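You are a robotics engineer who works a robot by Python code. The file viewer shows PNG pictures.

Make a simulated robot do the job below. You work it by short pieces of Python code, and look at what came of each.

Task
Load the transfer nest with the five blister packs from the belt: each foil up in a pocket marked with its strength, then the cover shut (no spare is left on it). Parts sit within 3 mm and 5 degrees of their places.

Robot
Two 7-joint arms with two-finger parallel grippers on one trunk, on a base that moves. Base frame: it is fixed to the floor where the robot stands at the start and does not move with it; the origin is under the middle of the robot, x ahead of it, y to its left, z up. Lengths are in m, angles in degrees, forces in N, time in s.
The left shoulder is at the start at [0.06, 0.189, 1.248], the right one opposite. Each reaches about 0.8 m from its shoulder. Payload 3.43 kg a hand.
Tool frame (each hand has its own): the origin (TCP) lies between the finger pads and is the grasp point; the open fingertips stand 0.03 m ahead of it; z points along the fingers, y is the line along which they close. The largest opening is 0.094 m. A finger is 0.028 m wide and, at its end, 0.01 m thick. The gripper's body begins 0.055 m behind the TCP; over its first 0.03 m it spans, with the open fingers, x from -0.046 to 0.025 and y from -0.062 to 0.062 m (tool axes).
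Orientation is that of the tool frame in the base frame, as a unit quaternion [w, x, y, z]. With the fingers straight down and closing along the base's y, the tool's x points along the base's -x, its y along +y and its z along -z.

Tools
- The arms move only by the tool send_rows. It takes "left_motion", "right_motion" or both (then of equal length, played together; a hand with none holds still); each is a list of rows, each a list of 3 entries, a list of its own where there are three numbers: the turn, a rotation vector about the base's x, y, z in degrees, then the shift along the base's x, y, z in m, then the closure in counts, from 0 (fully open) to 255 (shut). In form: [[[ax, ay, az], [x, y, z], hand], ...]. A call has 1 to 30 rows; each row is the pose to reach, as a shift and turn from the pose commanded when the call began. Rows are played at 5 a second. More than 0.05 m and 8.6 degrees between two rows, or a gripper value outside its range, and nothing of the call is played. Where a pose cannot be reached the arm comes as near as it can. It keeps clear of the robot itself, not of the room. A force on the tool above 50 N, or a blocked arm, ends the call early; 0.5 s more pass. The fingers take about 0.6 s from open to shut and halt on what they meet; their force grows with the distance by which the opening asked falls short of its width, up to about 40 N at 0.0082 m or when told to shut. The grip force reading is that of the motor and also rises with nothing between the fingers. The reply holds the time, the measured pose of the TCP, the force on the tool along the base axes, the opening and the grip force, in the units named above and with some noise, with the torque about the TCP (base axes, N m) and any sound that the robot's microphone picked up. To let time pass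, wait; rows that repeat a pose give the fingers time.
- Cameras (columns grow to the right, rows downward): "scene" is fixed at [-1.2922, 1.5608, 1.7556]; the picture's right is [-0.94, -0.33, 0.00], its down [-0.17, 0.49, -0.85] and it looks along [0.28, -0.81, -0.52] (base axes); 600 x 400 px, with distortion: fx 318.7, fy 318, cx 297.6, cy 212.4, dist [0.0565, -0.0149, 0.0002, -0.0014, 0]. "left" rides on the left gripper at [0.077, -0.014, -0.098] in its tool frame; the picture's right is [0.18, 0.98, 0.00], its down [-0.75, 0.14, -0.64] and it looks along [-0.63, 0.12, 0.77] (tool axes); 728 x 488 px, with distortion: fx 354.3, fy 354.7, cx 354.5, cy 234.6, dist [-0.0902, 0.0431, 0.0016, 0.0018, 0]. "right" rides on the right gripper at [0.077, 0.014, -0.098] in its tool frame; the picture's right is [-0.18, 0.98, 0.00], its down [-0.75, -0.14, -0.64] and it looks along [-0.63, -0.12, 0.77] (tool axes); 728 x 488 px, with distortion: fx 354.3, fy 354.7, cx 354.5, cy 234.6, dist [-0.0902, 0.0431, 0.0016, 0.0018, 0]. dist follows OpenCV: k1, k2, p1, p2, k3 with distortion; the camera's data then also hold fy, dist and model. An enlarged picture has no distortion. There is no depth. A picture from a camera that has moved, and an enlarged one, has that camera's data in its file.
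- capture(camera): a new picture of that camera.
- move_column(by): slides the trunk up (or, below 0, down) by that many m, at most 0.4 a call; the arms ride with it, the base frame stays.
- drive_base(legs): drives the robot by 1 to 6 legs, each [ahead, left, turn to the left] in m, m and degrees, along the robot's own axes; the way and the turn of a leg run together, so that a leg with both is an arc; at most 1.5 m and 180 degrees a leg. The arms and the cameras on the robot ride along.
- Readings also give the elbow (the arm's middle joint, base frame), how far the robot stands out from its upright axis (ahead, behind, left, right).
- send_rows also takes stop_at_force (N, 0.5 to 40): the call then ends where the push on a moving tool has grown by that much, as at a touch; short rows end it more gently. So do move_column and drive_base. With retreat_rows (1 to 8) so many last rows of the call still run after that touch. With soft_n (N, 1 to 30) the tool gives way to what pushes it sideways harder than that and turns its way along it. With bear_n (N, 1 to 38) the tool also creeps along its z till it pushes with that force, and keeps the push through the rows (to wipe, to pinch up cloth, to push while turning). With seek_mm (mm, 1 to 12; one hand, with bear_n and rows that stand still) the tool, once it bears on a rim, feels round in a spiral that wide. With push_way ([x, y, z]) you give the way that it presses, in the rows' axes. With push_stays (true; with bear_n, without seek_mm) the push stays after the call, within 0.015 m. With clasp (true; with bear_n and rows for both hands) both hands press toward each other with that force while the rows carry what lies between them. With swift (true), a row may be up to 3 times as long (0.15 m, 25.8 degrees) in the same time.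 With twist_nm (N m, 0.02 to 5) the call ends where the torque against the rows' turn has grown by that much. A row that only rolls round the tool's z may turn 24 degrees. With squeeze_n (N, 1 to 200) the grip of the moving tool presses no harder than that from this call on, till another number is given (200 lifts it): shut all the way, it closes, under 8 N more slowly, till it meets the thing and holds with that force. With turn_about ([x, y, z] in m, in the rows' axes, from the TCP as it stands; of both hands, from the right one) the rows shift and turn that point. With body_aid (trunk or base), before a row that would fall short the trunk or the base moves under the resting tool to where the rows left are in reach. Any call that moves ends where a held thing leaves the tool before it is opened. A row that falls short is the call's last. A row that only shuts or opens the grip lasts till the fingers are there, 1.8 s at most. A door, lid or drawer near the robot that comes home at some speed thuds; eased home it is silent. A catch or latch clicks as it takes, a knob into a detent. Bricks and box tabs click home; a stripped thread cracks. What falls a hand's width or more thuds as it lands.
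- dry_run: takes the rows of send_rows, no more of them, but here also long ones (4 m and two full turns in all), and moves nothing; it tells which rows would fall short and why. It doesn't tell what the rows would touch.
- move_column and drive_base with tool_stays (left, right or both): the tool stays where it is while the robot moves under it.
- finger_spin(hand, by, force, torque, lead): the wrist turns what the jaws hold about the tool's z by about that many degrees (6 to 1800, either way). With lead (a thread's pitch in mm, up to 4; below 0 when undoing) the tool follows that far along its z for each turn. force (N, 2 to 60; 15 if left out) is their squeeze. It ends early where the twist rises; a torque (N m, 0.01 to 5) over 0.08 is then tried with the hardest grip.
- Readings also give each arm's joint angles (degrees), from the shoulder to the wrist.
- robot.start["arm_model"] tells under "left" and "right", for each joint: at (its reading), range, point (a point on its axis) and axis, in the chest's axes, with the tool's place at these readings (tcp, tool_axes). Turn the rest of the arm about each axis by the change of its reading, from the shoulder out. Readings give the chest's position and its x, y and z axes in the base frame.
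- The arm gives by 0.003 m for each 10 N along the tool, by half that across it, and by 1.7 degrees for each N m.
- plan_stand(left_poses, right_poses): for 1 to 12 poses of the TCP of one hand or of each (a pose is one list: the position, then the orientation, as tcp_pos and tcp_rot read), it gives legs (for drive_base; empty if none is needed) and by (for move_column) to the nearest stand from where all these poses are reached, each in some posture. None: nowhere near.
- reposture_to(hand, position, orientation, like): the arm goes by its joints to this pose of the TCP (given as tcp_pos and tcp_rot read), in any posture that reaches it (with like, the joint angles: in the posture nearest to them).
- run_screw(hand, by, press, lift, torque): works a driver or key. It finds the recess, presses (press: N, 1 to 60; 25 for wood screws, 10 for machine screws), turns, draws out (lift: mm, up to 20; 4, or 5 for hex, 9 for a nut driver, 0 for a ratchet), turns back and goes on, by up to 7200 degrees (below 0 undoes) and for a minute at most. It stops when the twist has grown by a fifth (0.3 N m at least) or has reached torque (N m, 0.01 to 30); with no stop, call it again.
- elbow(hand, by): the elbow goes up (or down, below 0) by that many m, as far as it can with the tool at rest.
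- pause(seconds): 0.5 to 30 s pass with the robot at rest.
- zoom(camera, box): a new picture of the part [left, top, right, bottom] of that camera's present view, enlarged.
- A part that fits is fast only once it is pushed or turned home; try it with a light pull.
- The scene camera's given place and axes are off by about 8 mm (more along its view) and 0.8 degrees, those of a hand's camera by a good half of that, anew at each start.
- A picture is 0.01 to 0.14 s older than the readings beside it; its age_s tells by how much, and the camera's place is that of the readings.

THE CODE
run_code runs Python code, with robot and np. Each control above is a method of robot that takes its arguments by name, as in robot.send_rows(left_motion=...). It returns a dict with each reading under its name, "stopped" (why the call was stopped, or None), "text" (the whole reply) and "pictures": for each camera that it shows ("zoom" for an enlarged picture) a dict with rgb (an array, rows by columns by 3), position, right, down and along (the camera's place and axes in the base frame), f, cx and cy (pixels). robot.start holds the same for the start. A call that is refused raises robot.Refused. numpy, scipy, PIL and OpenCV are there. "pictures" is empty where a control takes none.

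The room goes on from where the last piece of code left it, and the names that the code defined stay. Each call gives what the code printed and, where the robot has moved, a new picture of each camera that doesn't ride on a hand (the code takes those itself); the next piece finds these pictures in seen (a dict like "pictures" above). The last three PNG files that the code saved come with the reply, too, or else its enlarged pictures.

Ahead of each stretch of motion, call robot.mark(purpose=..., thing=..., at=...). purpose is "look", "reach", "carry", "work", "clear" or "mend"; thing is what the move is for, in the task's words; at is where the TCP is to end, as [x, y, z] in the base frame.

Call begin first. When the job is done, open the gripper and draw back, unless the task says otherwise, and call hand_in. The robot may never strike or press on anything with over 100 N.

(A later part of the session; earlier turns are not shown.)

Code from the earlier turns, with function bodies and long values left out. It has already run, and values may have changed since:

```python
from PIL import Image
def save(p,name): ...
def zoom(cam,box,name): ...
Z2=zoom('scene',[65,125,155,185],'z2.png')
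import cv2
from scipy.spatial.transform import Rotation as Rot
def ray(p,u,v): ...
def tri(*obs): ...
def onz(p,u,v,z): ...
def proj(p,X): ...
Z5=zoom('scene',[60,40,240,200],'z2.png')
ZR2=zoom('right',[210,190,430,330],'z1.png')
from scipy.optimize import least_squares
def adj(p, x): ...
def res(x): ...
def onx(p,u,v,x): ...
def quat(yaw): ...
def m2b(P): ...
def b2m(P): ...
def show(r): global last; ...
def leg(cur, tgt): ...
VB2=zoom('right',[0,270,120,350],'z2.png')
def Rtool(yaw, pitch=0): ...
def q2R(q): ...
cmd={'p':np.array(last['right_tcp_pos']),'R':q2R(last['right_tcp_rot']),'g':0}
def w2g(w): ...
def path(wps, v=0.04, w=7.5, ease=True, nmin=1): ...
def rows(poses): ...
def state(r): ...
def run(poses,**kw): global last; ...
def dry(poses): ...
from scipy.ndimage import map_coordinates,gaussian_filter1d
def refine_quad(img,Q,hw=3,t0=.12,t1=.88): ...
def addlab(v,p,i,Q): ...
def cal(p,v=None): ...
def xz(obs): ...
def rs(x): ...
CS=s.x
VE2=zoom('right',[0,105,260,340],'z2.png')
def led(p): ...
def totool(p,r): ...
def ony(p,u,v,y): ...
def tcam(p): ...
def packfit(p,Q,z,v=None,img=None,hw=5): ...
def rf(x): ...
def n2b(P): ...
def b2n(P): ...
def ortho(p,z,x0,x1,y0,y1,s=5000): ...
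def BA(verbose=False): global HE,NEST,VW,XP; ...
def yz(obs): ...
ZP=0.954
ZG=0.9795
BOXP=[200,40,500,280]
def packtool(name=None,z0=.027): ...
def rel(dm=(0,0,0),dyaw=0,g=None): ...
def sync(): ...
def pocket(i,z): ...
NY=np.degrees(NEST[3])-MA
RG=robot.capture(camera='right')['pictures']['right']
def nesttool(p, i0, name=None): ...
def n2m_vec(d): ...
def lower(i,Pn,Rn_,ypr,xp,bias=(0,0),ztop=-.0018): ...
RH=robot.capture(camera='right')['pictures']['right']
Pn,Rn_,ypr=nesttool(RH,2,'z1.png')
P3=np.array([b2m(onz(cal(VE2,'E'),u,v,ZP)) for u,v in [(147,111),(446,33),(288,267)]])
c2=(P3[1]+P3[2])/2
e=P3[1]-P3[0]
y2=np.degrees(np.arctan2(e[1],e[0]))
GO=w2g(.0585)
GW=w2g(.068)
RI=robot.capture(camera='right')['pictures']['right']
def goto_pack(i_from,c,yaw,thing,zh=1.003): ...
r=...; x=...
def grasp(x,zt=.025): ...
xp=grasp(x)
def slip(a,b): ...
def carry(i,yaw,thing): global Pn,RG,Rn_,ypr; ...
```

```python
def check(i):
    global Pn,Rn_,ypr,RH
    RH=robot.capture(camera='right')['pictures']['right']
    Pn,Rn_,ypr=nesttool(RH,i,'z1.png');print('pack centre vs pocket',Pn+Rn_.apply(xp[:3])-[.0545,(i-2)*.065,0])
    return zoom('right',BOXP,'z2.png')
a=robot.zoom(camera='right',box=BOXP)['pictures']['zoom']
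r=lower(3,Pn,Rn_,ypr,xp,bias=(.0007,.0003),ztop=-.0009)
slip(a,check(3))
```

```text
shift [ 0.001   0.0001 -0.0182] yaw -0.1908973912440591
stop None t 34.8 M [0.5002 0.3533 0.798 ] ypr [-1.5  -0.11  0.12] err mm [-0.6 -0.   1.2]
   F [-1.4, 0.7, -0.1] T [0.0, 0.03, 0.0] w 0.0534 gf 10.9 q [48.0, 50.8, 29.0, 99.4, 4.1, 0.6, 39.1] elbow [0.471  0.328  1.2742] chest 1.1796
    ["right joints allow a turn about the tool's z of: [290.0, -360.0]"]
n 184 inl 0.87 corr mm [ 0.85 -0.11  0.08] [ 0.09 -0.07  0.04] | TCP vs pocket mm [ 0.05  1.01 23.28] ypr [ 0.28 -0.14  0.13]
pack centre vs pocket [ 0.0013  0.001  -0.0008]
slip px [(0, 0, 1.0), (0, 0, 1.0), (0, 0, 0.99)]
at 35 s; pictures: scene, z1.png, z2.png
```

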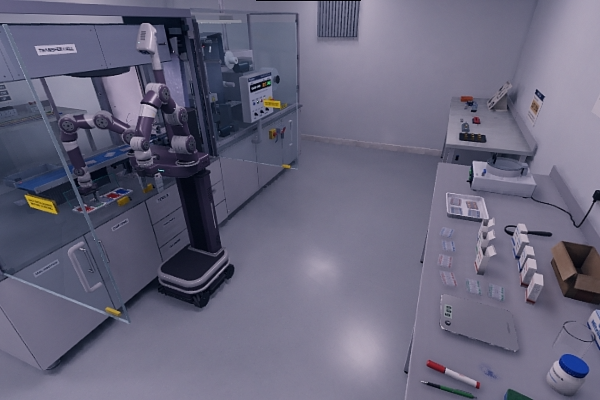

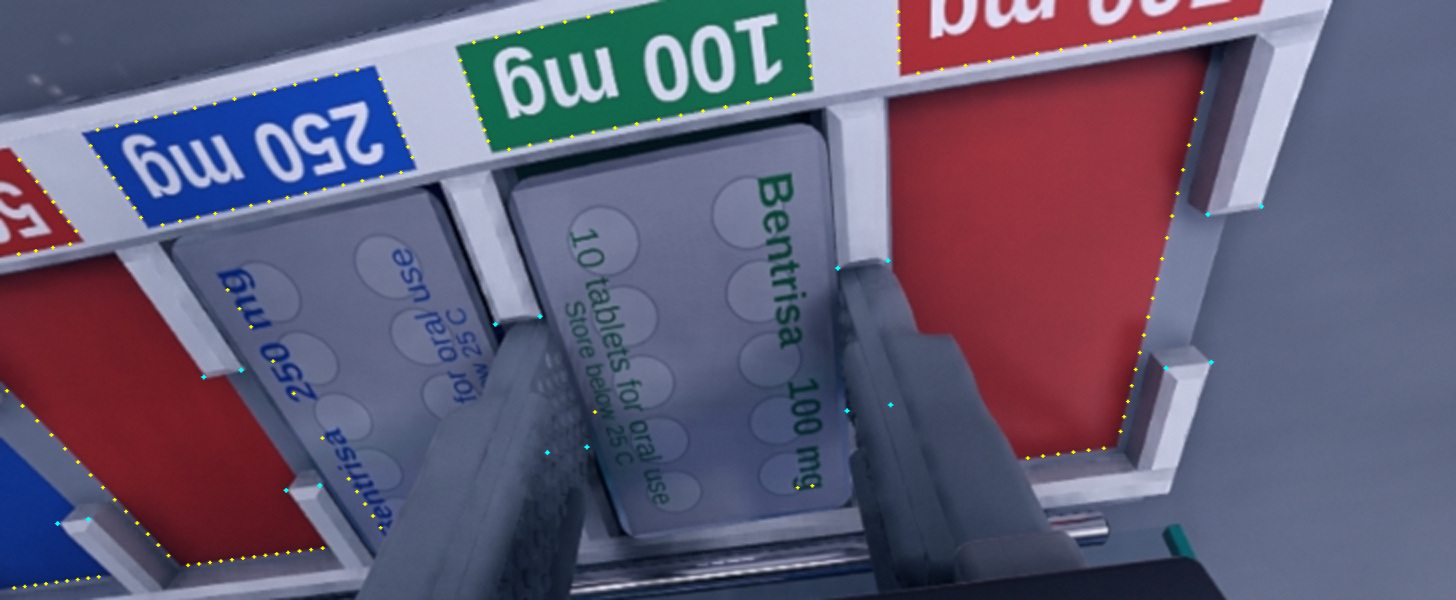

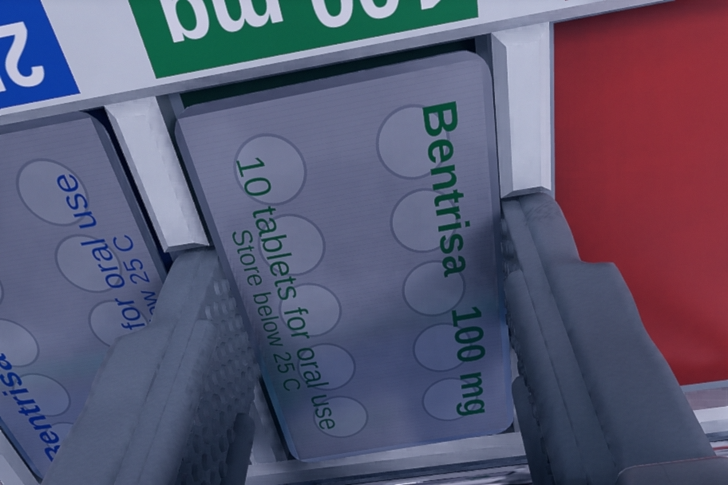

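```python
GO=w2g(.0575)
def release(i,thing,d=None):
    global RI
    robot.mark(purpose='clear',thing=thing,at=list(m2b(pocket(i,.83))))
    ps=[] if d is None else [rel(d),rel(d)]
    d=np.zeros(3) if d is None else np.array(d)
    r=run(ps+[rel(d,g=GO),rel(d,g=GO),rel(d+[0,0,.003],g=GO),rel(d+[0,0,.009],g=GO),rel(d+[0,0,.02],g=GO),rel(d+[0,0,.034],g=GO)])
    RI=robot.capture(camera='right')['pictures']['right'];save(RI,'z1.png')
    return zoom('right',[60,0,560,280],'z2.png')
VI=release(3,'100 mg blister pack in its pocket',(-.0008,-.0004,-.0003))
```

```text
stop None t 37.0 M [0.499  0.3536 0.832 ] ypr [-1.62 -0.11  0.12] err mm [-1.   0.7  1.5]
   F [-0.2, -0.2, -0.1] T [0.02, 0.03, 0.01] w 0.0571 gf 0.1 q [47.9, 45.5, 26.6, 105.2, 0.9, 2.4, 42.4] elbow [0.462  0.3217 1.307 ] chest 1.1796
    ["right joints allow a turn about the tool's z of: [290.0, -360.0]"]
at 37 s; pictures: scene, z1.png, z2.png
```

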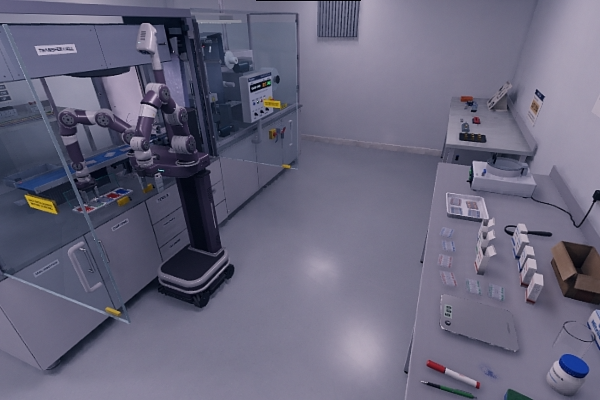

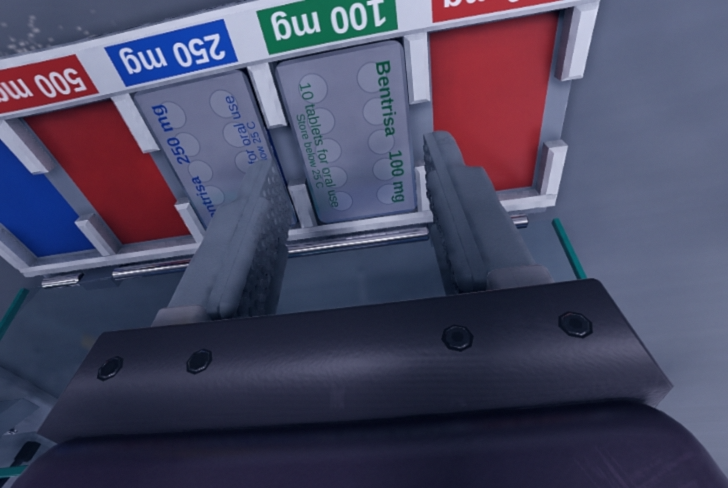

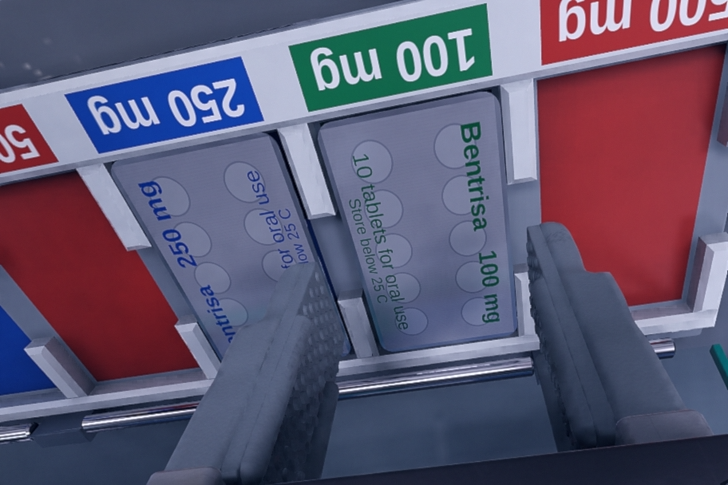

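```python
P3=np.array([b2m(onz(cal(VB2,'B'),u,v,ZP)) for u,v in [(196,152),(62,217),(402,406)]]);c3=(P3[0]+P3[2])/2;e=P3[2]-P3[1];y3=np.degrees(np.arctan2(e[1],e[0]));print(c3,y3)
r=goto_pack(3,c3,y3,'500 mg blister pack in the middle of the belt')
RJ=robot.capture(camera='right')['pictures']['right'];save(RJ,'right.png')
x,_=packtool('z2.png',.049)
```

```text
[0.6929 0.1758 0.954 ] 70.94664785501345
stop None t 40.0 M [0.6932 0.1749 1.0018] ypr [71.16  0.13  0.22] err mm [ 0.2 -0.9 -1.2]
   F [1.3, -0.3, 0.0] T [0.01, 0.02, 0.04] w 0.0667 gf 0.0 q [84.9, 36.6, 10.2, 92.6, 0.1, 40.8, -66.3] elbow [0.4912 0.1559 1.3916] chest 1.1788
    ["right joints allow a turn about the tool's z of: [240.0, -100.0]"]
pack in tool mm [-1.94  0.32 47.24] deg [ 0.18  0.06 -0.51] inliers 1.0
at 40 s; pictures: scene, right.png, z2.png
```

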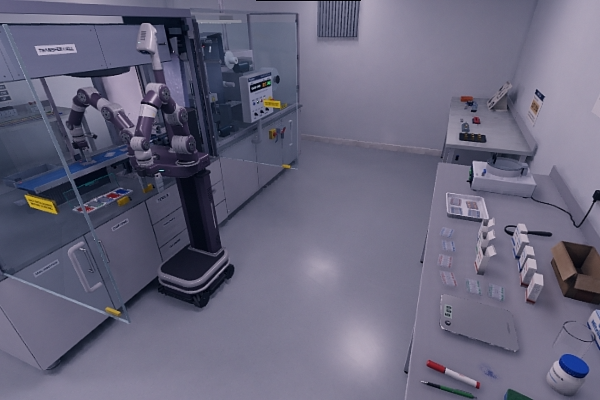

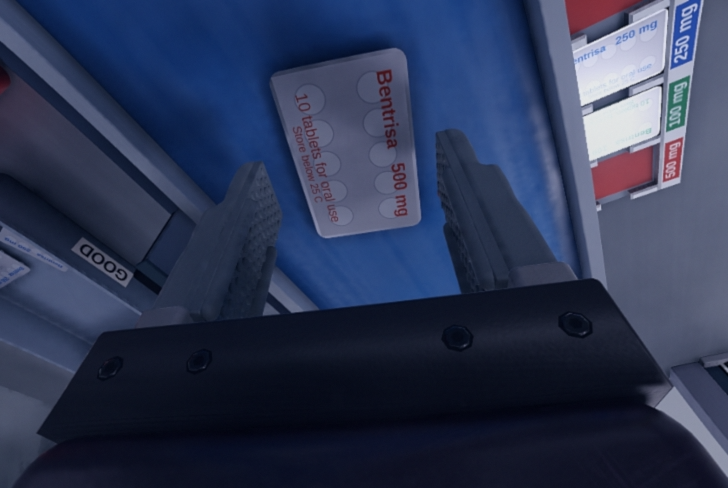

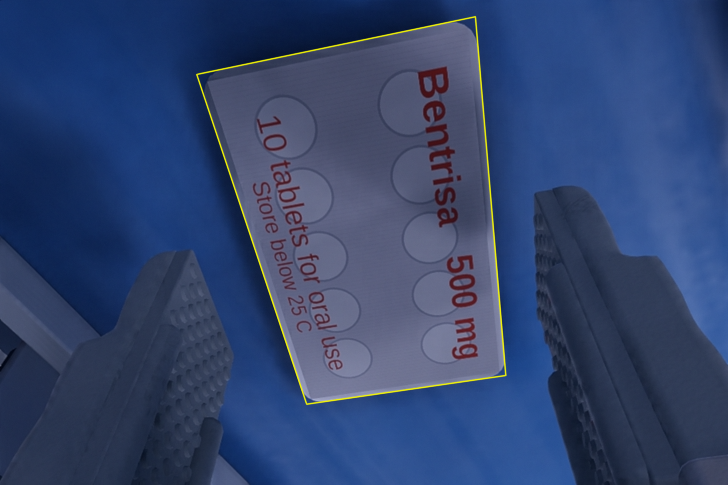

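```python
xp=grasp(x)
```

```text
shift [ 0.0001  0.002  -0.0222] 0.7138153258779041
stop None t 41.5 M [0.6946 0.1763 0.9786] ypr [71.83  0.09  0.48] err mm [ 1.5 -1.4 -2.2]
   F [-0.4, 0.1, 0.4] T [0.05, -0.01, 0.02] w 0.0667 gf 0.2 q [84.5, 39.1, 11.3, 91.6, 0.1, 38.3, -66.6] elbow [0.5017 0.1587 1.3773] chest 1.1788
    ["right joints allow a turn about the tool's z of: [240.0, -100.0]"]
pack in tool mm [ 1.26  1.12 24.7 ] deg [ 0.39 -0.04  0.27] inliers 0.99
stop None t 42.7 M [0.693  0.1745 0.98  ] ypr [71.82 -0.06  0.1 ] err mm [ 1.5 -2.4 -1.1]
   F [0.9, 0.3, -0.1] T [0.04, -0.03, -0.01] w 0.0535 gf 7.7 q [84.7, 38.6, 11.5, 92.1, 0.2, 37.8, -66.9] elbow [0.5041 0.1572 1.3778] chest 1.1788
    ["right joints allow a turn about the tool's z of: [240.0, -100.0]"]
pack in tool mm [-0.53 -0.14 25.03] deg [ 1.1   0.1  -0.08] inliers 0.99
at 43 s; pictures: scene, z1.png
```

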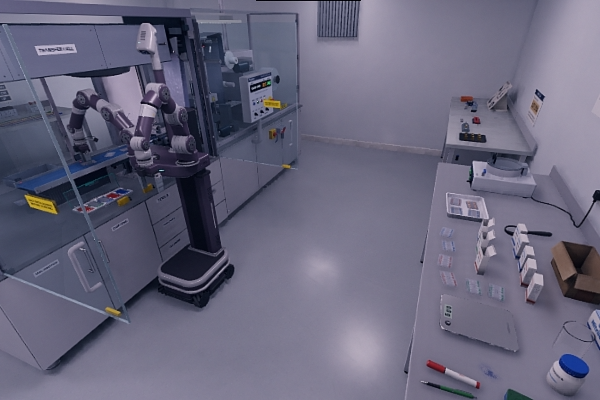

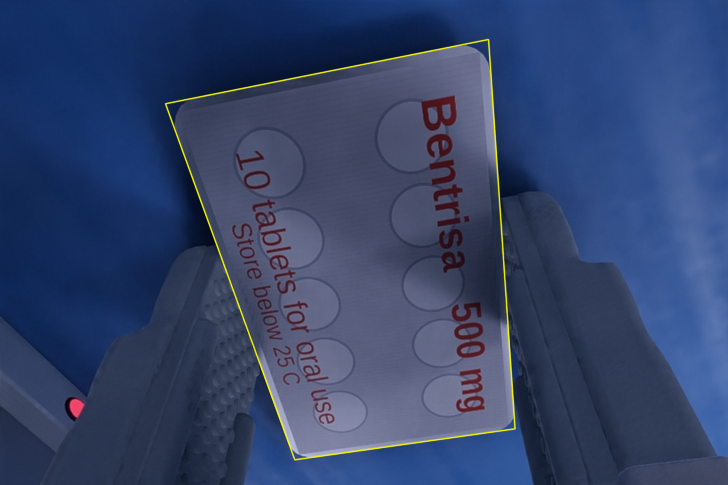

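```python
carry(4,71.8,'500 mg blister pack to the left-end 500 mg pocket')
```

```text
stop None t 46.4 M [0.4978 0.4214 0.8149] ypr [-1.73  0.13  0.22] err mm [-3.9  3.2 -0.1]
   F [0.5, -0.3, 0.1] T [-0.01, -0.06, -0.03] w 0.0535 gf 7.8 q [40.0, 51.6, 25.4, 92.4, 1.2, 10.3, 50.3] elbow [0.4422 0.3553 1.2802] chest 1.1802
    ["right joints allow a turn about the tool's z of: [120.0, -220.0]"]
slip px [(0, 1, 0.94), (0, 1, 0.97), (0, 0, 0.93)]
n 137 inl 0.88 corr mm [ 0.16  0.27 -0.1 ] [-0.03 -0.04 -0.04] | TCP vs pocket mm [-3.89  3.88 39.46] ypr [-0.07  0.03  0.26]
pack centre vs pocket [-0.0034  0.0038  0.0144]
at 46 s; pictures: scene, z1.png
```

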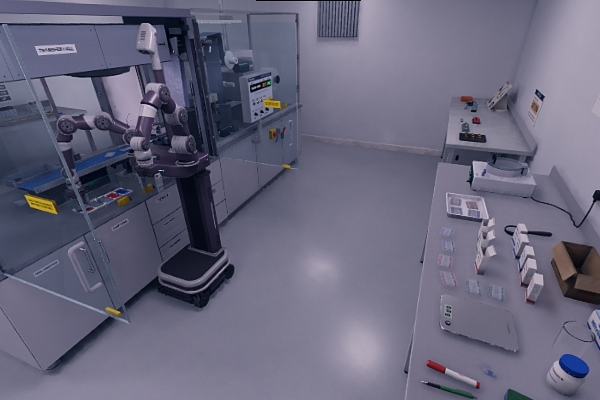

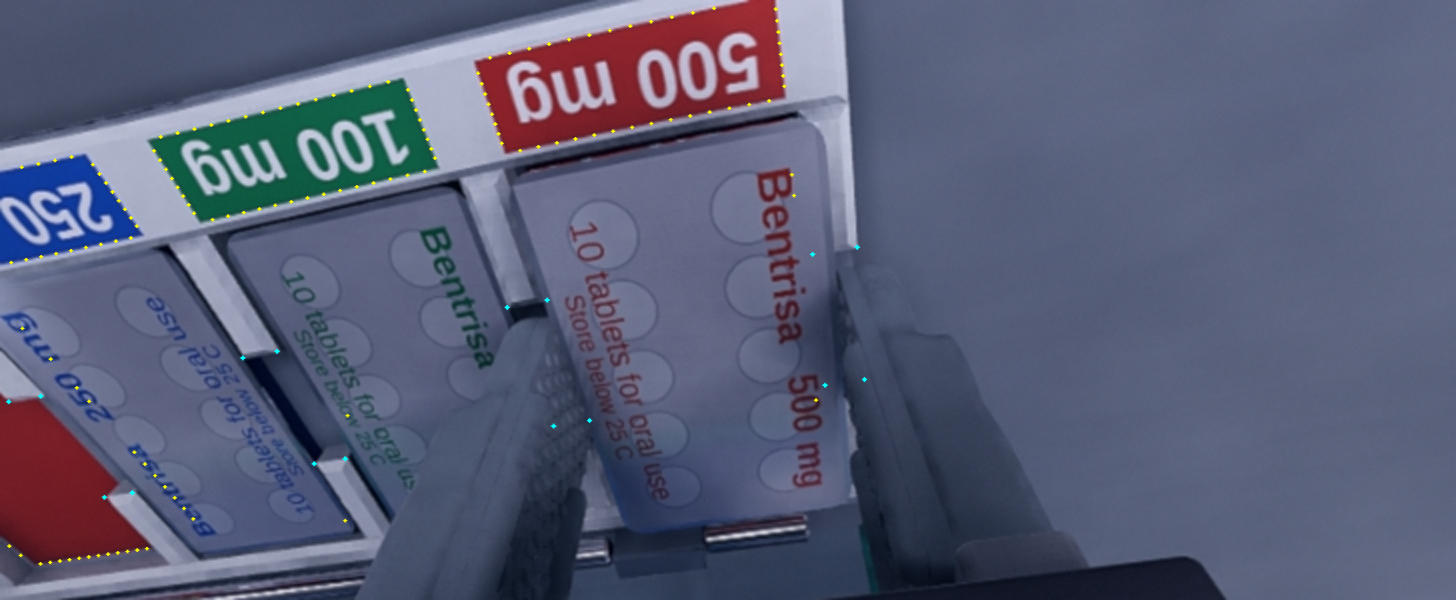

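```python
def off(i): return Pn+Rn_.apply(xp[:3])-[.0545,(i-2)*.065,0]
def centre(i,bias=(0,0),ztop=.008):
    d=n2m_vec(np.array([bias[0],bias[1],ztop])-off(i));dy=-(ypr[0]-np.degrees(xp[5]))
    r=run([rel((d[0]*.7,d[1]*.7,d[2]*.5),dy),rel(d,dy)],stop_at_force=4);check(i);return r
a=robot.zoom(camera='right',box=BOXP)['pictures']['zoom']
r=centre(4,(.0002,.0003))
if not r['stopped'] and np.abs(off(4)[:2]-[.0002,.0003]).max()<.0012:
    r=lower(4,Pn,Rn_,ypr,xp,bias=(.0002,.0003),ztop=-.0015);slip(a,check(4))
```

```text
stop None t 47.1 M [0.5025 0.4163 0.8084] ypr [-1.73  0.13  0.34] err mm [-2.7  1.8 -0.2]
   F [0.3, -0.6, 0.3] T [-0.02, 0.0, -0.01] w 0.0535 gf 8.3 q [41.0, 52.6, 25.5, 91.6, 1.4, 10.1, 49.1] elbow [0.4492 0.3547 1.2775] chest 1.1802
    ["right joints allow a turn about the tool's z of: [120.0, -220.0]"]
n 115 inl 0.91 corr mm [-0.42  0.86 -0.04] [ 0.02 -0.    0.03] | TCP vs pocket mm [ 1.18  0.1  33.63] ypr [-0.05  0.06  0.27]
pack centre vs pocket [0.0017 0.0001 0.0086]
at 47 s; pictures: scene, z1.png, z2.png
```

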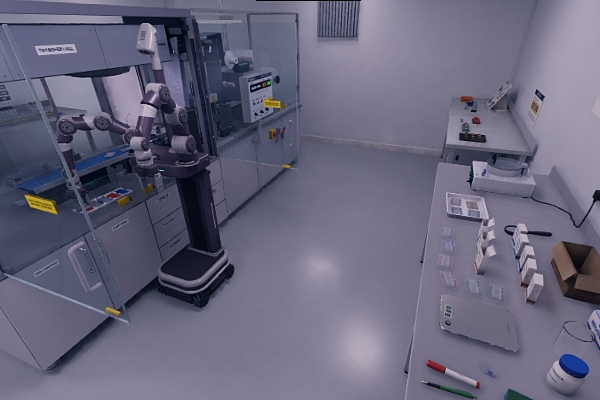

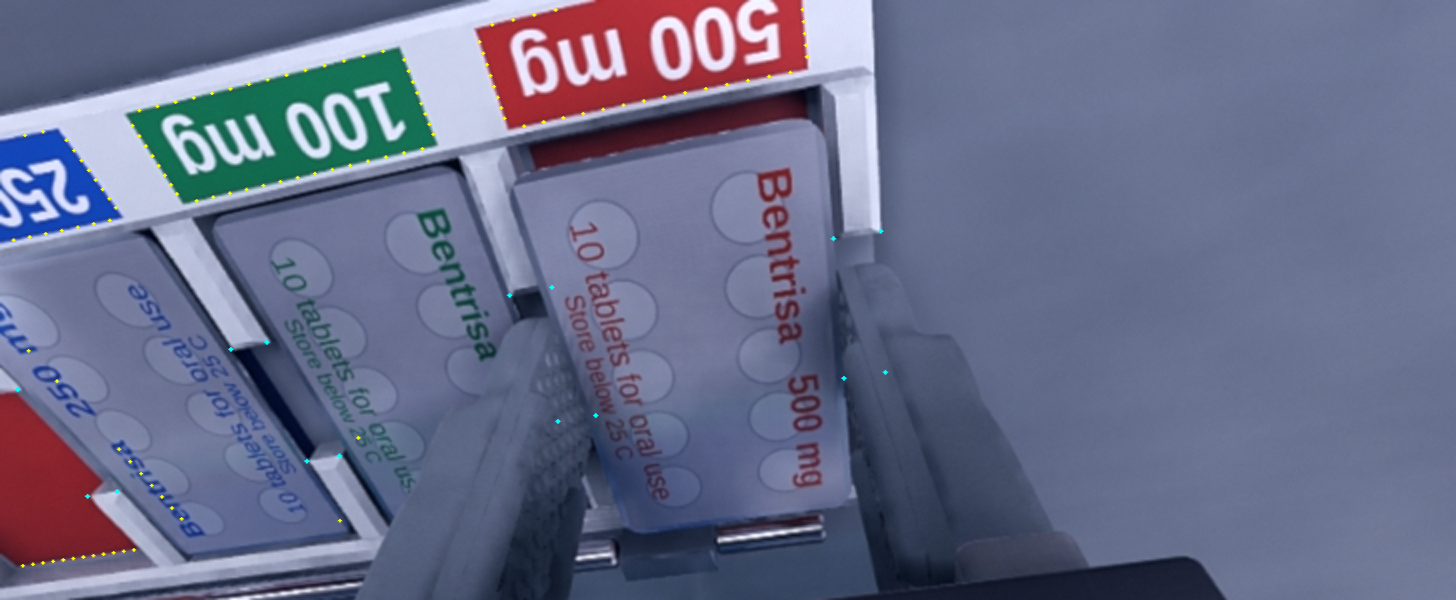

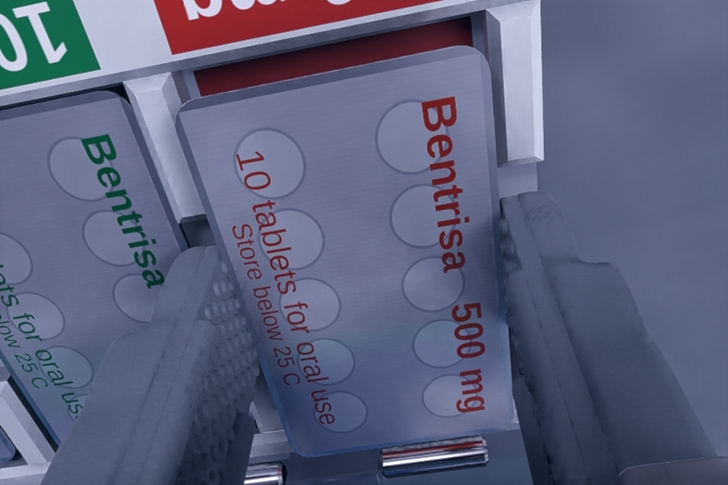

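```python
r=lower(4,Pn,Rn_,ypr,xp,bias=(.0003,.0002),ztop=-.0015);slip(a,check(4))
```

```text
shift [-0.0014  0.0002 -0.0101] yaw -0.0362848995408374
stop None t 48.7 M [0.5029 0.4155 0.7996] ypr [-1.73  0.02  0.34] err mm [-0.9  0.8  1.1]
   F [0.7, 0.4, 0.3] T [0.04, -0.03, -0.01] w 0.0535 gf 7.7 q [41.1, 54.1, 25.8, 90.6, 1.4, 9.2, 49.0] elbow [0.4484 0.3541 1.2651] chest 1.1802
    ["right joints allow a turn about the tool's z of: [120.0, -220.0]"]
n 110 inl 0.94 corr mm [0.8  0.   0.33] [-0.03  0.01 -0.03] | TCP vs pocket mm [ 0.86 -0.95 24.43] ypr [-0.01 -0.03  0.32]
pack centre vs pocket [ 0.0014 -0.001  -0.0006]
slip px [(0, 0, 1.0), (0, 0, 1.0), (0, 0, 0.99)]
at 49 s; pictures: scene, z1.png, z2.png
```

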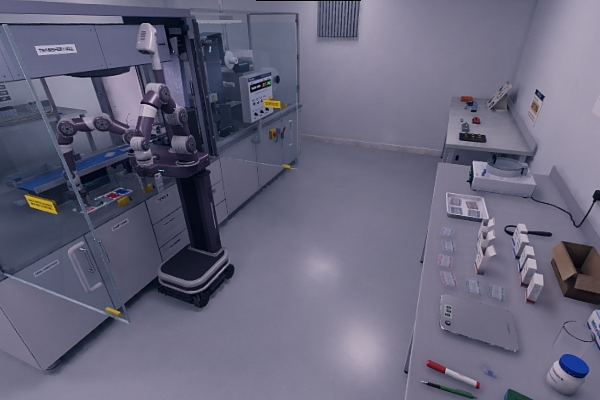

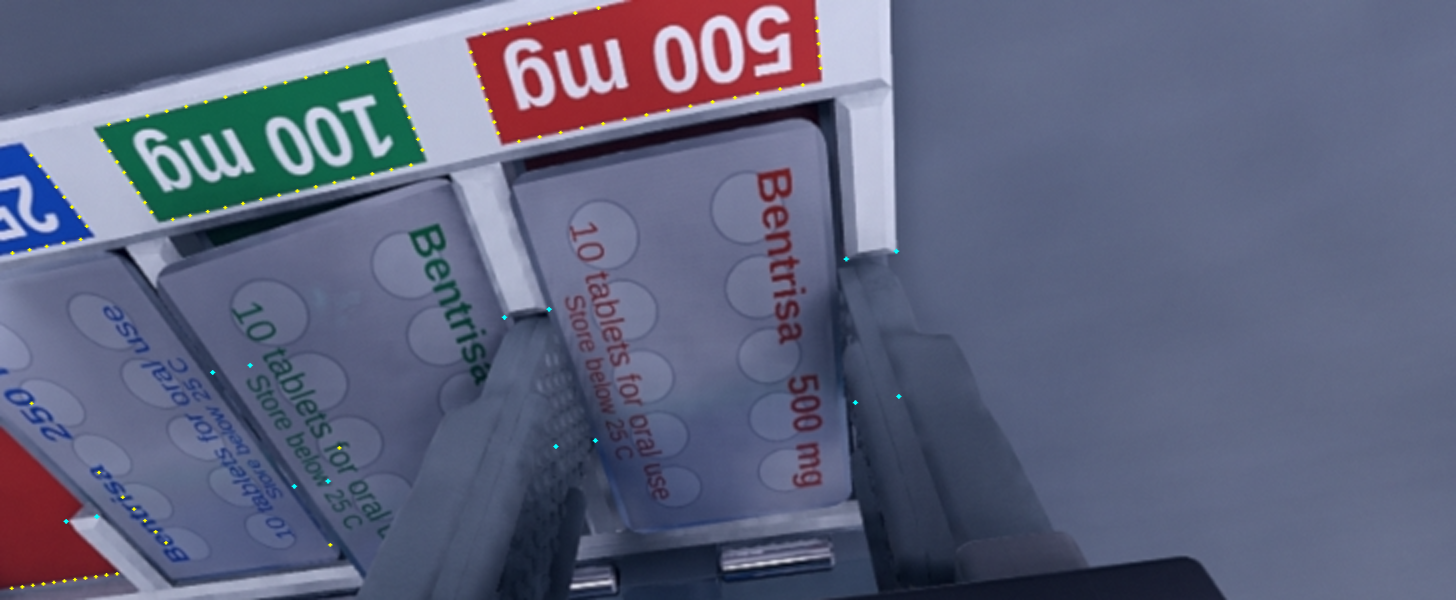

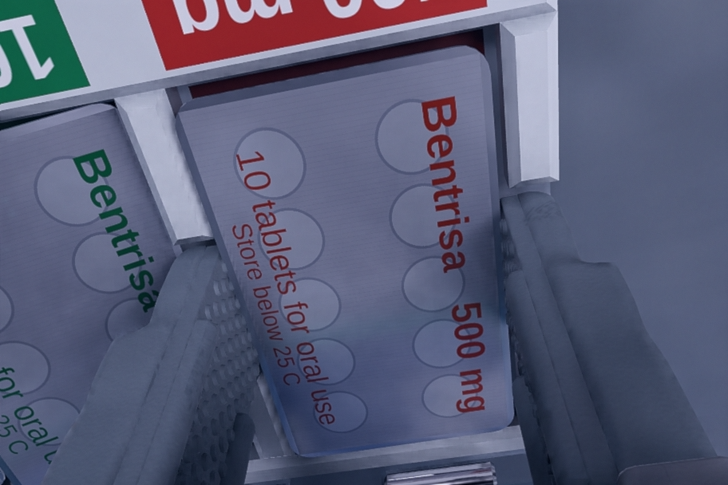

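```python
robot.mark(purpose='mend',thing='100 mg blister pack tipped by the finger',at=list(cmd['p']+m2b([-.001,.0016,0])))
d=(-.001,.0016,0)
r=run([rel(d),rel(d)],stop_at_force=4);slip(a,check(4))
```

```text
stop None t 49.3 M [0.5024 0.4172 0.798 ] ypr [-1.62  0.02  0.34] err mm [-0.4  0.9 -0.5]
   F [-0.4, -0.2, 0.5] T [0.0, 0.01, -0.02] w 0.0535 gf 8.4 q [40.8, 54.3, 25.8, 90.3, 1.3, 9.3, 49.3] elbow [0.4497 0.3562 1.2634] chest 1.1802
    ["right joints allow a turn about the tool's z of: [120.0, -220.0]"]
n 106 inl 0.95 corr mm [-0.04 -0.84  0.02] [-0.06 -0.04 -0.04] | TCP vs pocket mm [ 0.18  0.47 23.07] ypr [-0.02  0.03  0.23]
pack centre vs pocket [ 0.0007  0.0004 -0.002 ]
slip px [(0, 0, 1.0), (0, 0, 1.0), (0, 0, 0.99)]
at 49 s; pictures: scene, z1.png, z2.png
```

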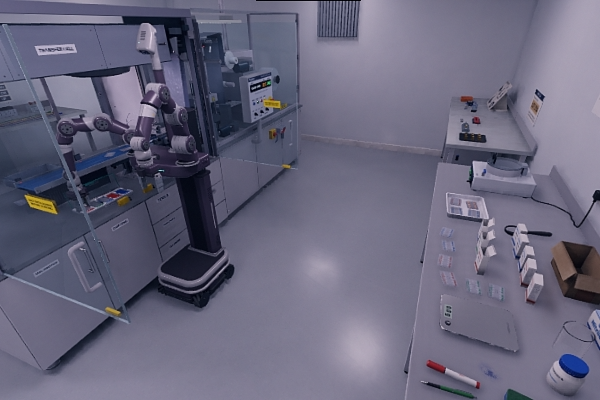

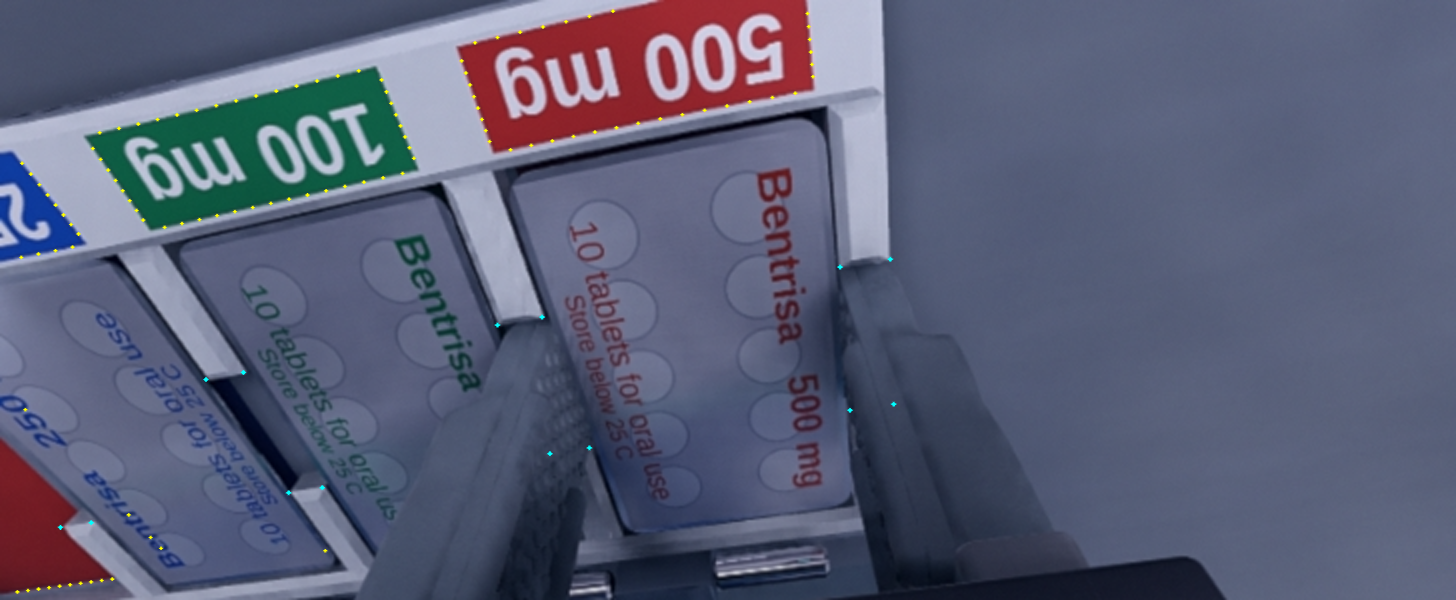

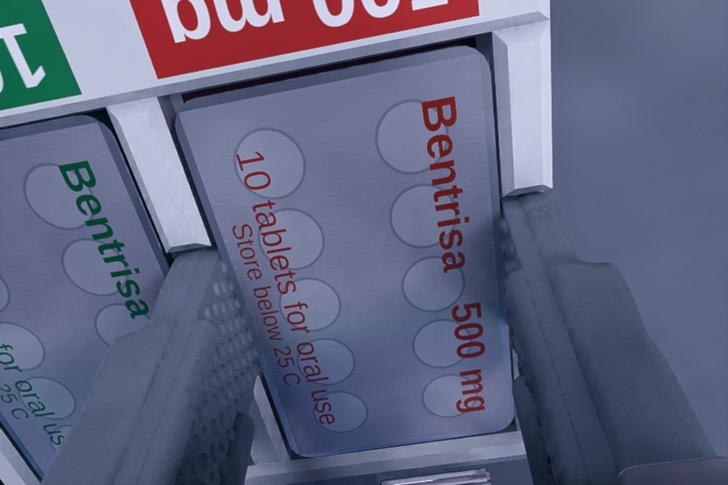

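```python
VI=release(4,'500 mg blister pack in the left-end pocket')
```

```text
stop None t 51.2 M [0.5013 0.4174 0.8317] ypr [-1.62  0.13  0.22] err mm [-1.5  1.1 -0.8]
   F [-0.3, -0.2, -0.2] T [0.02, -0.01, 0.03] w 0.0574 gf 0.1 q [40.9, 48.5, 25.3, 94.4, 1.0, 11.6, 49.5] elbow [0.4434 0.3505 1.294 ] chest 1.1802
    ["right joints allow a turn about the tool's z of: [120.0, -220.0]"]
at 51 s; pictures: scene, z1.png, z2.png
```

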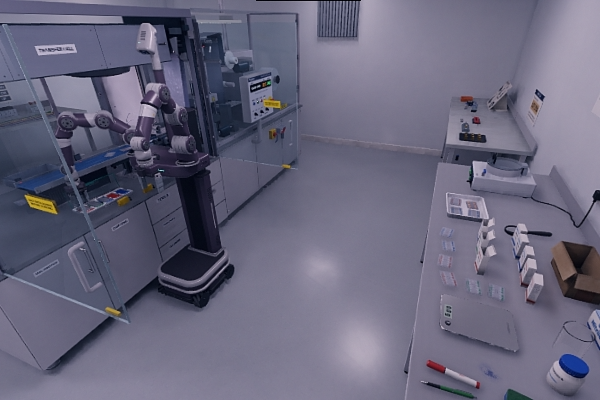

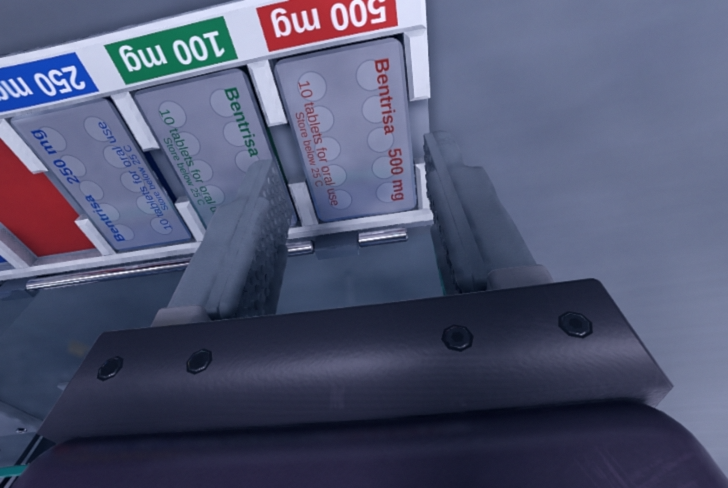

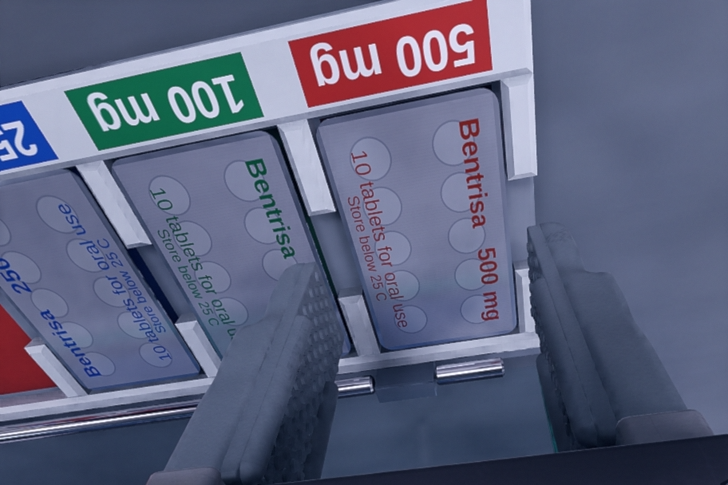

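```python
for x_ in (0.35,0.45,0.55): print('canopy',onx(adj(Z5,CS),20,101,x_),onx(adj(Z5,CS),290,59,x_))
for z in(.955,.965): print('rod',[b2m(onz(cal(ZR2,'0'),u,v,z)) for u,v in[(330,340),(135,398)]],b2m(onz(adj(Z2,CS),462,157,z)),b2m(onz(adj(Z2,CS),352,145,z)))
print('p5 corner',b2m(onz(cal(ZR2,'0'),299,392,ZP)),[b2m(onz(adj(Z2,CS),u,v,.9575)) for u,v in [(354,167),(420,144),(448,152),(383,177)]])
c5=np.array([.679,-.116]);y5=-94
def pack_path(i_from,c,yaw,zh=1.003):
    sync();T=pocket(i_from,0)
    Y=lambda f:T[1]+(c[1]-T[1])*f;W=lambda f:Rtool(NY+(yaw-NY)*f)
    return path([([T[0],Y(0.02),.885],W(0.03),GO),([T[0]+.015,Y(.15),.965],W(.2),GW),([.575,Y(.42),1.005],W(.5),GW),([c[0],c[1],zh],W(1),GW)],v=.037)
ps=pack_path(4,c5,y5)
print(np.array([b2m(p[0]) for p in ps]));dry(ps)
```

```text
canopy [0.35   0.4821 1.5374] [ 0.35   -0.2207  1.5334]
canopy [0.45  0.416 1.524] [ 0.45   -0.3294  1.5197]
canopy [0.55   0.35   1.5105] [ 0.55   -0.4382  1.506 ]
rod [array([ 0.6134, -0.1352,  0.955 ]), array([ 0.6458, -0.2389,  0.955 ])] [ 0.6257 -0.1507  0.955 ] [ 0.7795 -0.1347  0.955 ]
rod [array([ 0.6021, -0.132 ,  0.965 ]), array([ 0.6337, -0.2327,  0.965 ])] [ 0.6004 -0.1304  0.965 ] [ 0.7524 -0.1147  0.965 ]
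p5 corner [ 0.6508 -0.158   0.954 ] [array([ 0.7085, -0.0765,  0.9575]), array([ 0.7007, -0.1609,  0.9575]), array([ 0.648 , -0.1523,  0.9575]), array([ 0.6507, -0.0647,  0.9575])]
[[ 0.5012  0.4152  0.8536]
 [ 0.5019  0.406   0.8893]
 [ 0.5054  0.3864  0.9227]
 [ 0.5118  0.358   0.9516]
 [ 0.5194  0.3285  0.9698]
 [ 0.5312  0.2965  0.9836]
 [ 0.5463  0.2615  0.995 ]
 [ 0.5623  0.2254  1.0026]
 [ 0.5765  0.1898  1.005 ]
 [ 0.5894  0.1545  1.005 ]
 [ 0.6022  0.1191  1.005 ]
 [ 0.6147  0.0834  1.0049]
 [ 0.6271  0.0475  1.0048]
 [ 0.6392  0.0113  1.0046]
 [ 0.6511 -0.0252  1.0043]
 [ 0.6627 -0.0621  1.0039]
 [ 0.674  -0.0992  1.0033]
 [ 0.679  -0.116   1.003 ]]
18 every row is in reach
at 51 s; pictures: scene
```

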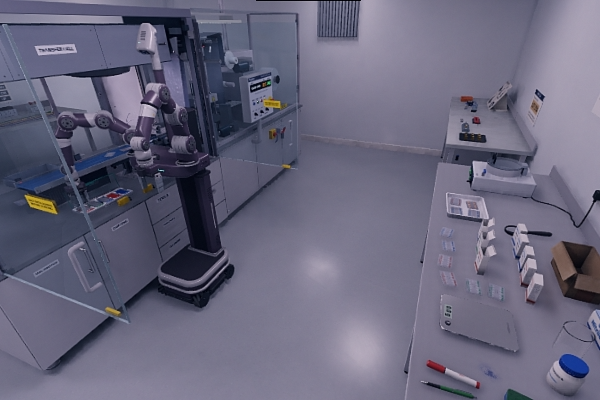

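```python
robot.mark(purpose='reach',thing='500 mg blister pack at the right end of the belt',at=list(m2b([c5[0],c5[1],ZG])))
r=run(ps)
RJ=robot.capture(camera='right')['pictures']['right'];save(RJ,'right.png')
x,_=packtool('z2.png',.049)
```

```text
stop None t 55.9 M [ 0.6795 -0.1154  1.0031] ypr [-93.7   -0.09  -0.08] err mm [0.5 0.6 0.1]
   F [0.0, 0.4, 0.5] T [0.01, -0.02, -0.03] w 0.0684 gf 0.0 q [120.5, 46.4, 6.6, 77.6, 0.0, 49.5, 63.0] elbow [0.4845 0.0009 1.3567] chest 1.1809
    ["right joints allow a turn about the tool's z of: [110.0, -230.0]"]
pack in tool mm [ 1.41 -1.05 40.41] deg [-11.35   0.04  -4.43] inliers 0.52
at 56 s; pictures: scene, right.png, z2.png
```

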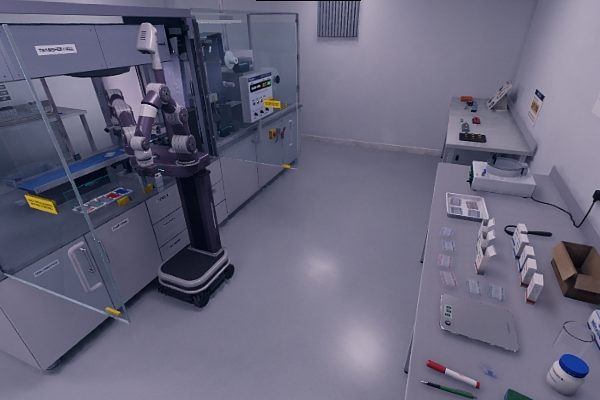

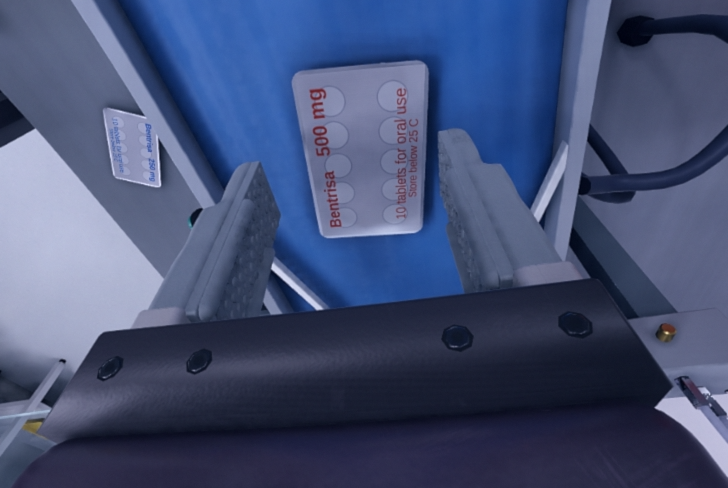

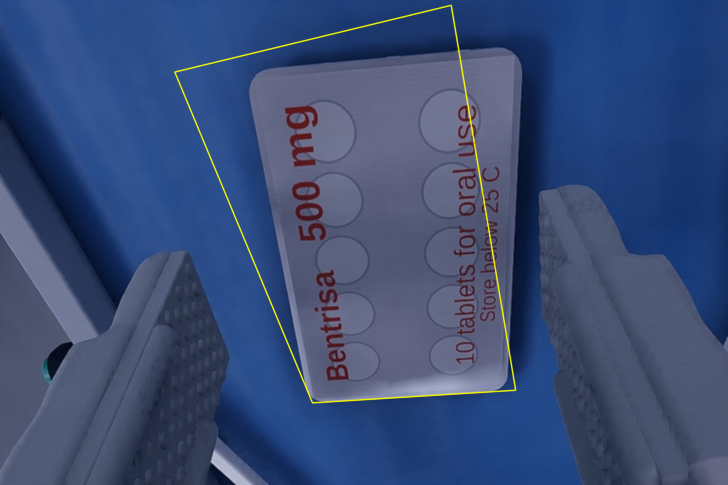

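```python
def packtool(name=None,z0=.027,Q0=None):
    p=robot.zoom(camera='right',box=BOXP)['pictures']['zoom'];c=tcam(p);im=p['rgb'].astype(float)
    x=np.array([0,0,z0,0,0,0.]);Lh,Wh=.043,.027
    T=lambda x,P:Rot.from_rotvec(x[3:]).apply(P)+x[:3]
    CO=np.array([[Lh,-Wh,0],[Lh,Wh,0],[-Lh,Wh,0],[-Lh,-Wh,0]])
    if Q0 is not None: x=least_squares(lambda x:np.r_[(proj(c,T(x,CO))-Q0).ravel(),x[3:5]/.002],x,x_scale=.01).x
    samp=[([sx*Lh,t,0],[sx,0,0]) for sx in(1,-1) for t in np.linspace(-.022,.022,20)]+[([t,sy*Wh,0],[0,sy,0]) for sy in(1,-1) for t in np.r_[np.linspace(.02,.039,10),np.linspace(-.039,-.024,10)]]
    A=np.array([s[0] for s in samp]);N=np.array([s[1] for s in samp],float);img=im.min(2)
    for hw in ((22,8,4) if Q0 is None else (8,4)):
        U=proj(c,T(x,A));tn=proj(c,T(x,A+1e-3*np.cross(N,[0,0,1])))-U;tn/=np.linalg.norm(tn,axis=1)[:,None];n=np.c_[-tn[:,1],tn[:,0]]
        n*=np.sign((n*(proj(c,T(x,A+1e-3*N))-U)).sum(1))[:,None]
        ss=np.arange(-hw,hw+.01,.1);E=[]
        for u,nn in zip(U,n):
            Pp=u+ss[:,None]*nn;pr=map_coordinates(img,[Pp[:,1],Pp[:,0]],order=1,mode='nearest');E.append(u+ss[np.argmin(gaussian_filter1d(pr,8,order=1,mode='nearest'))]*nn)
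        E=np.array(E)
        s=least_squares(lambda x:np.r_[((proj(c,T(x,A))-E)*n).sum(1),x[3:5]/.02],x,x_scale=.01,loss='cauchy',f_scale=max(.7,hw/8));x=s.x
    print('pack in tool mm',(x[:3]*1000).round(2),'deg',np.degrees(x[3:]).round(2),'inliers',(np.abs(s.fun)<1.2).mean().round(2))
    if name:
        o=p['rgb'].copy();cv2.polylines(o,[np.round(proj(c,T(x,CO))*16).astype(np.int32)],True,(255,255,0),1,cv2.LINE_AA,4);Image.fromarray(o).save(name)
    return x,p
x,_=packtool('z2.png',.049,np.array([(246,70),(523,45),(507,391),(308,402)]))
print(b2m(np.array(last['right_tcp_pos'])+q2R(last['right_tcp_rot']).apply(x[:3])))
print('rod',b2m(onz(cal(RJ),277,262,.958)),b2m(onz(cal(RJ),325,307,.958)))
```

```text
pack in tool mm [-5.73  4.87 48.52] deg [-0.05  0.06  5.24] inliers 1.0
[ 0.6839 -0.1215  0.9546]
rod [ 0.622  -0.1657  0.958 ] [ 0.6364 -0.2099  0.958 ]
at 56 s; pictures: z2.png
```

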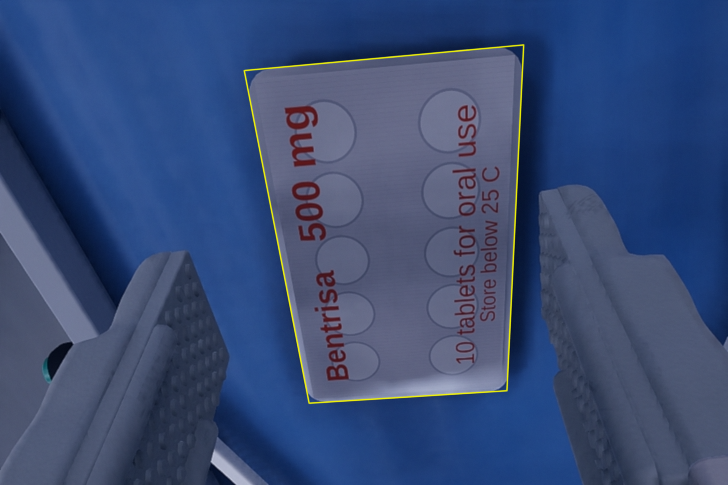

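```python
xp=grasp(x,.026)
```

```text
shift [ 0.0046 -0.0061 -0.0225] -5.041469083959205
stop None t 57.5 M [ 0.6819 -0.1207  0.9812] ypr [-98.82  -0.12   0.34] err mm [-1.7  1.3  0.7]
   F [-0.2, 0.5, -0.4] T [0.02, 0.0, 0.01] w 0.0684 gf 0.0 q [120.9, 49.2, 7.3, 75.9, 0.0, 47.3, 67.5] elbow [ 0.4909 -0.0058  1.344 ] chest 1.1809
    ["right joints allow a turn about the tool's z of: [100.0, -240.0]"]
pack in tool mm [ 0.38  1.35 26.34] deg [0.28 0.21 0.2 ] inliers 0.99
stop None t 59.0 M [ 0.6849 -0.1221  0.9809] ypr [-98.75  -0.02  -0.16] err mm [-0.2 -0.2  0.7]
   F [0.2, -0.1, -0.2] T [-0.01, 0.02, -0.03] w 0.0533 gf 10.6 q [120.8, 49.9, 6.9, 74.9, -0.1, 48.2, 67.7] elbow [ 0.4929 -0.0028  1.341 ] chest 1.1809
    ["right joints allow a turn about the tool's z of: [100.0, -240.0]"]
pack in tool mm [ 0.26 -0.16 24.64] deg [-2.92  0.03 -0.03] inliers 0.96
at 59 s; pictures: scene, z1.png
```

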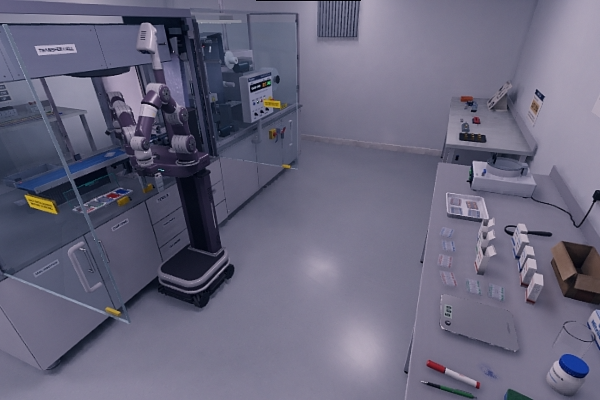

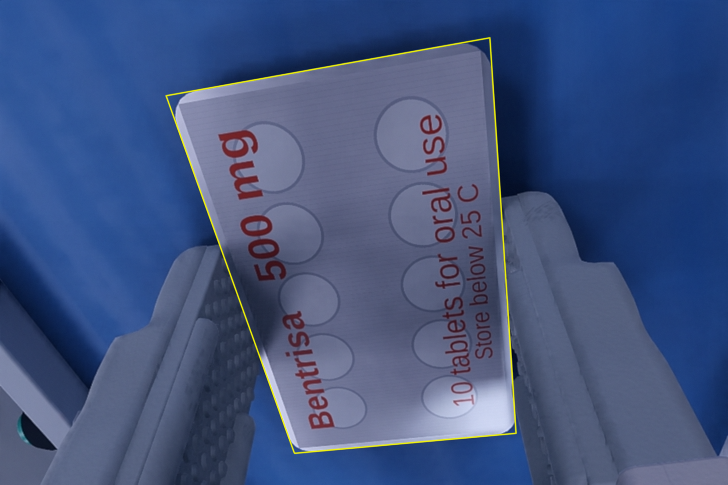

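```python
def carry(i,yaw,thing,by=0):
    global Pn,Rn_,ypr,RG
    a=robot.zoom(camera='right',box=BOXP)['pictures']['zoom']
    sync();c=b2m(cmd['p']);T=pocket(i,.812)+[0,by,0]
    robot.mark(purpose='carry',thing=thing,at=list(m2b(pocket(i,.7975))))
    Y=lambda f:c[1]+(T[1]-c[1])*f;W=lambda f:Rtool(yaw+(NY-yaw)*f)
    ps=path([([c[0]-.004,Y(0.005),1.003],W(0),255),([.565,Y(.55),1.003],W(.55),255),([T[0]+.012,Y(.88),.955],W(.9),255),([T[0],T[1],.875],W(1),255),(T,W(1),255)],v=.034)
    r=run(ps)
    RG=robot.capture(camera='right')['pictures']['right']
    sl=slip(a,robot.zoom(camera='right',box=BOXP)['pictures']['zoom'])
    Pn,Rn_,ypr=nesttool(RG,i,'z1.png');print('pack centre vs pocket',off(i))
    return sl
carry(1,-98.8,'500 mg blister pack to the second 500 mg pocket',-.0006)
```

```text
stop None t 63.8 M [0.4978 0.2256 0.8104] ypr [-1.39 -0.01 -0.11] err mm [ 1.9  2.9 -1.6]
   F [-0.1, -0.6, -0.2] T [-0.04, -0.01, 0.03] w 0.0533 gf 10.0 q [69.5, 37.9, 45.2, 105.2, 0.0, -8.5, 21.5] elbow [0.4995 0.2235 1.2885] chest 1.1795
    ["right joints allow a turn about the tool's z of: [310.0, -350.0]"]
slip px [(0, 0, 0.99), (0, 0, 0.99), (0, 0, 0.98)]
n 120 inl 0.92 corr mm [1.24 0.07 0.79] [-0.08 -0.38 -0.05] | TCP vs pocket mm [ 1.08  2.66 35.94] ypr [ 0.35 -0.48 -0.07]
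pack centre vs pocket [0.001  0.0025 0.0113]
at 64 s; pictures: scene, z1.png
```

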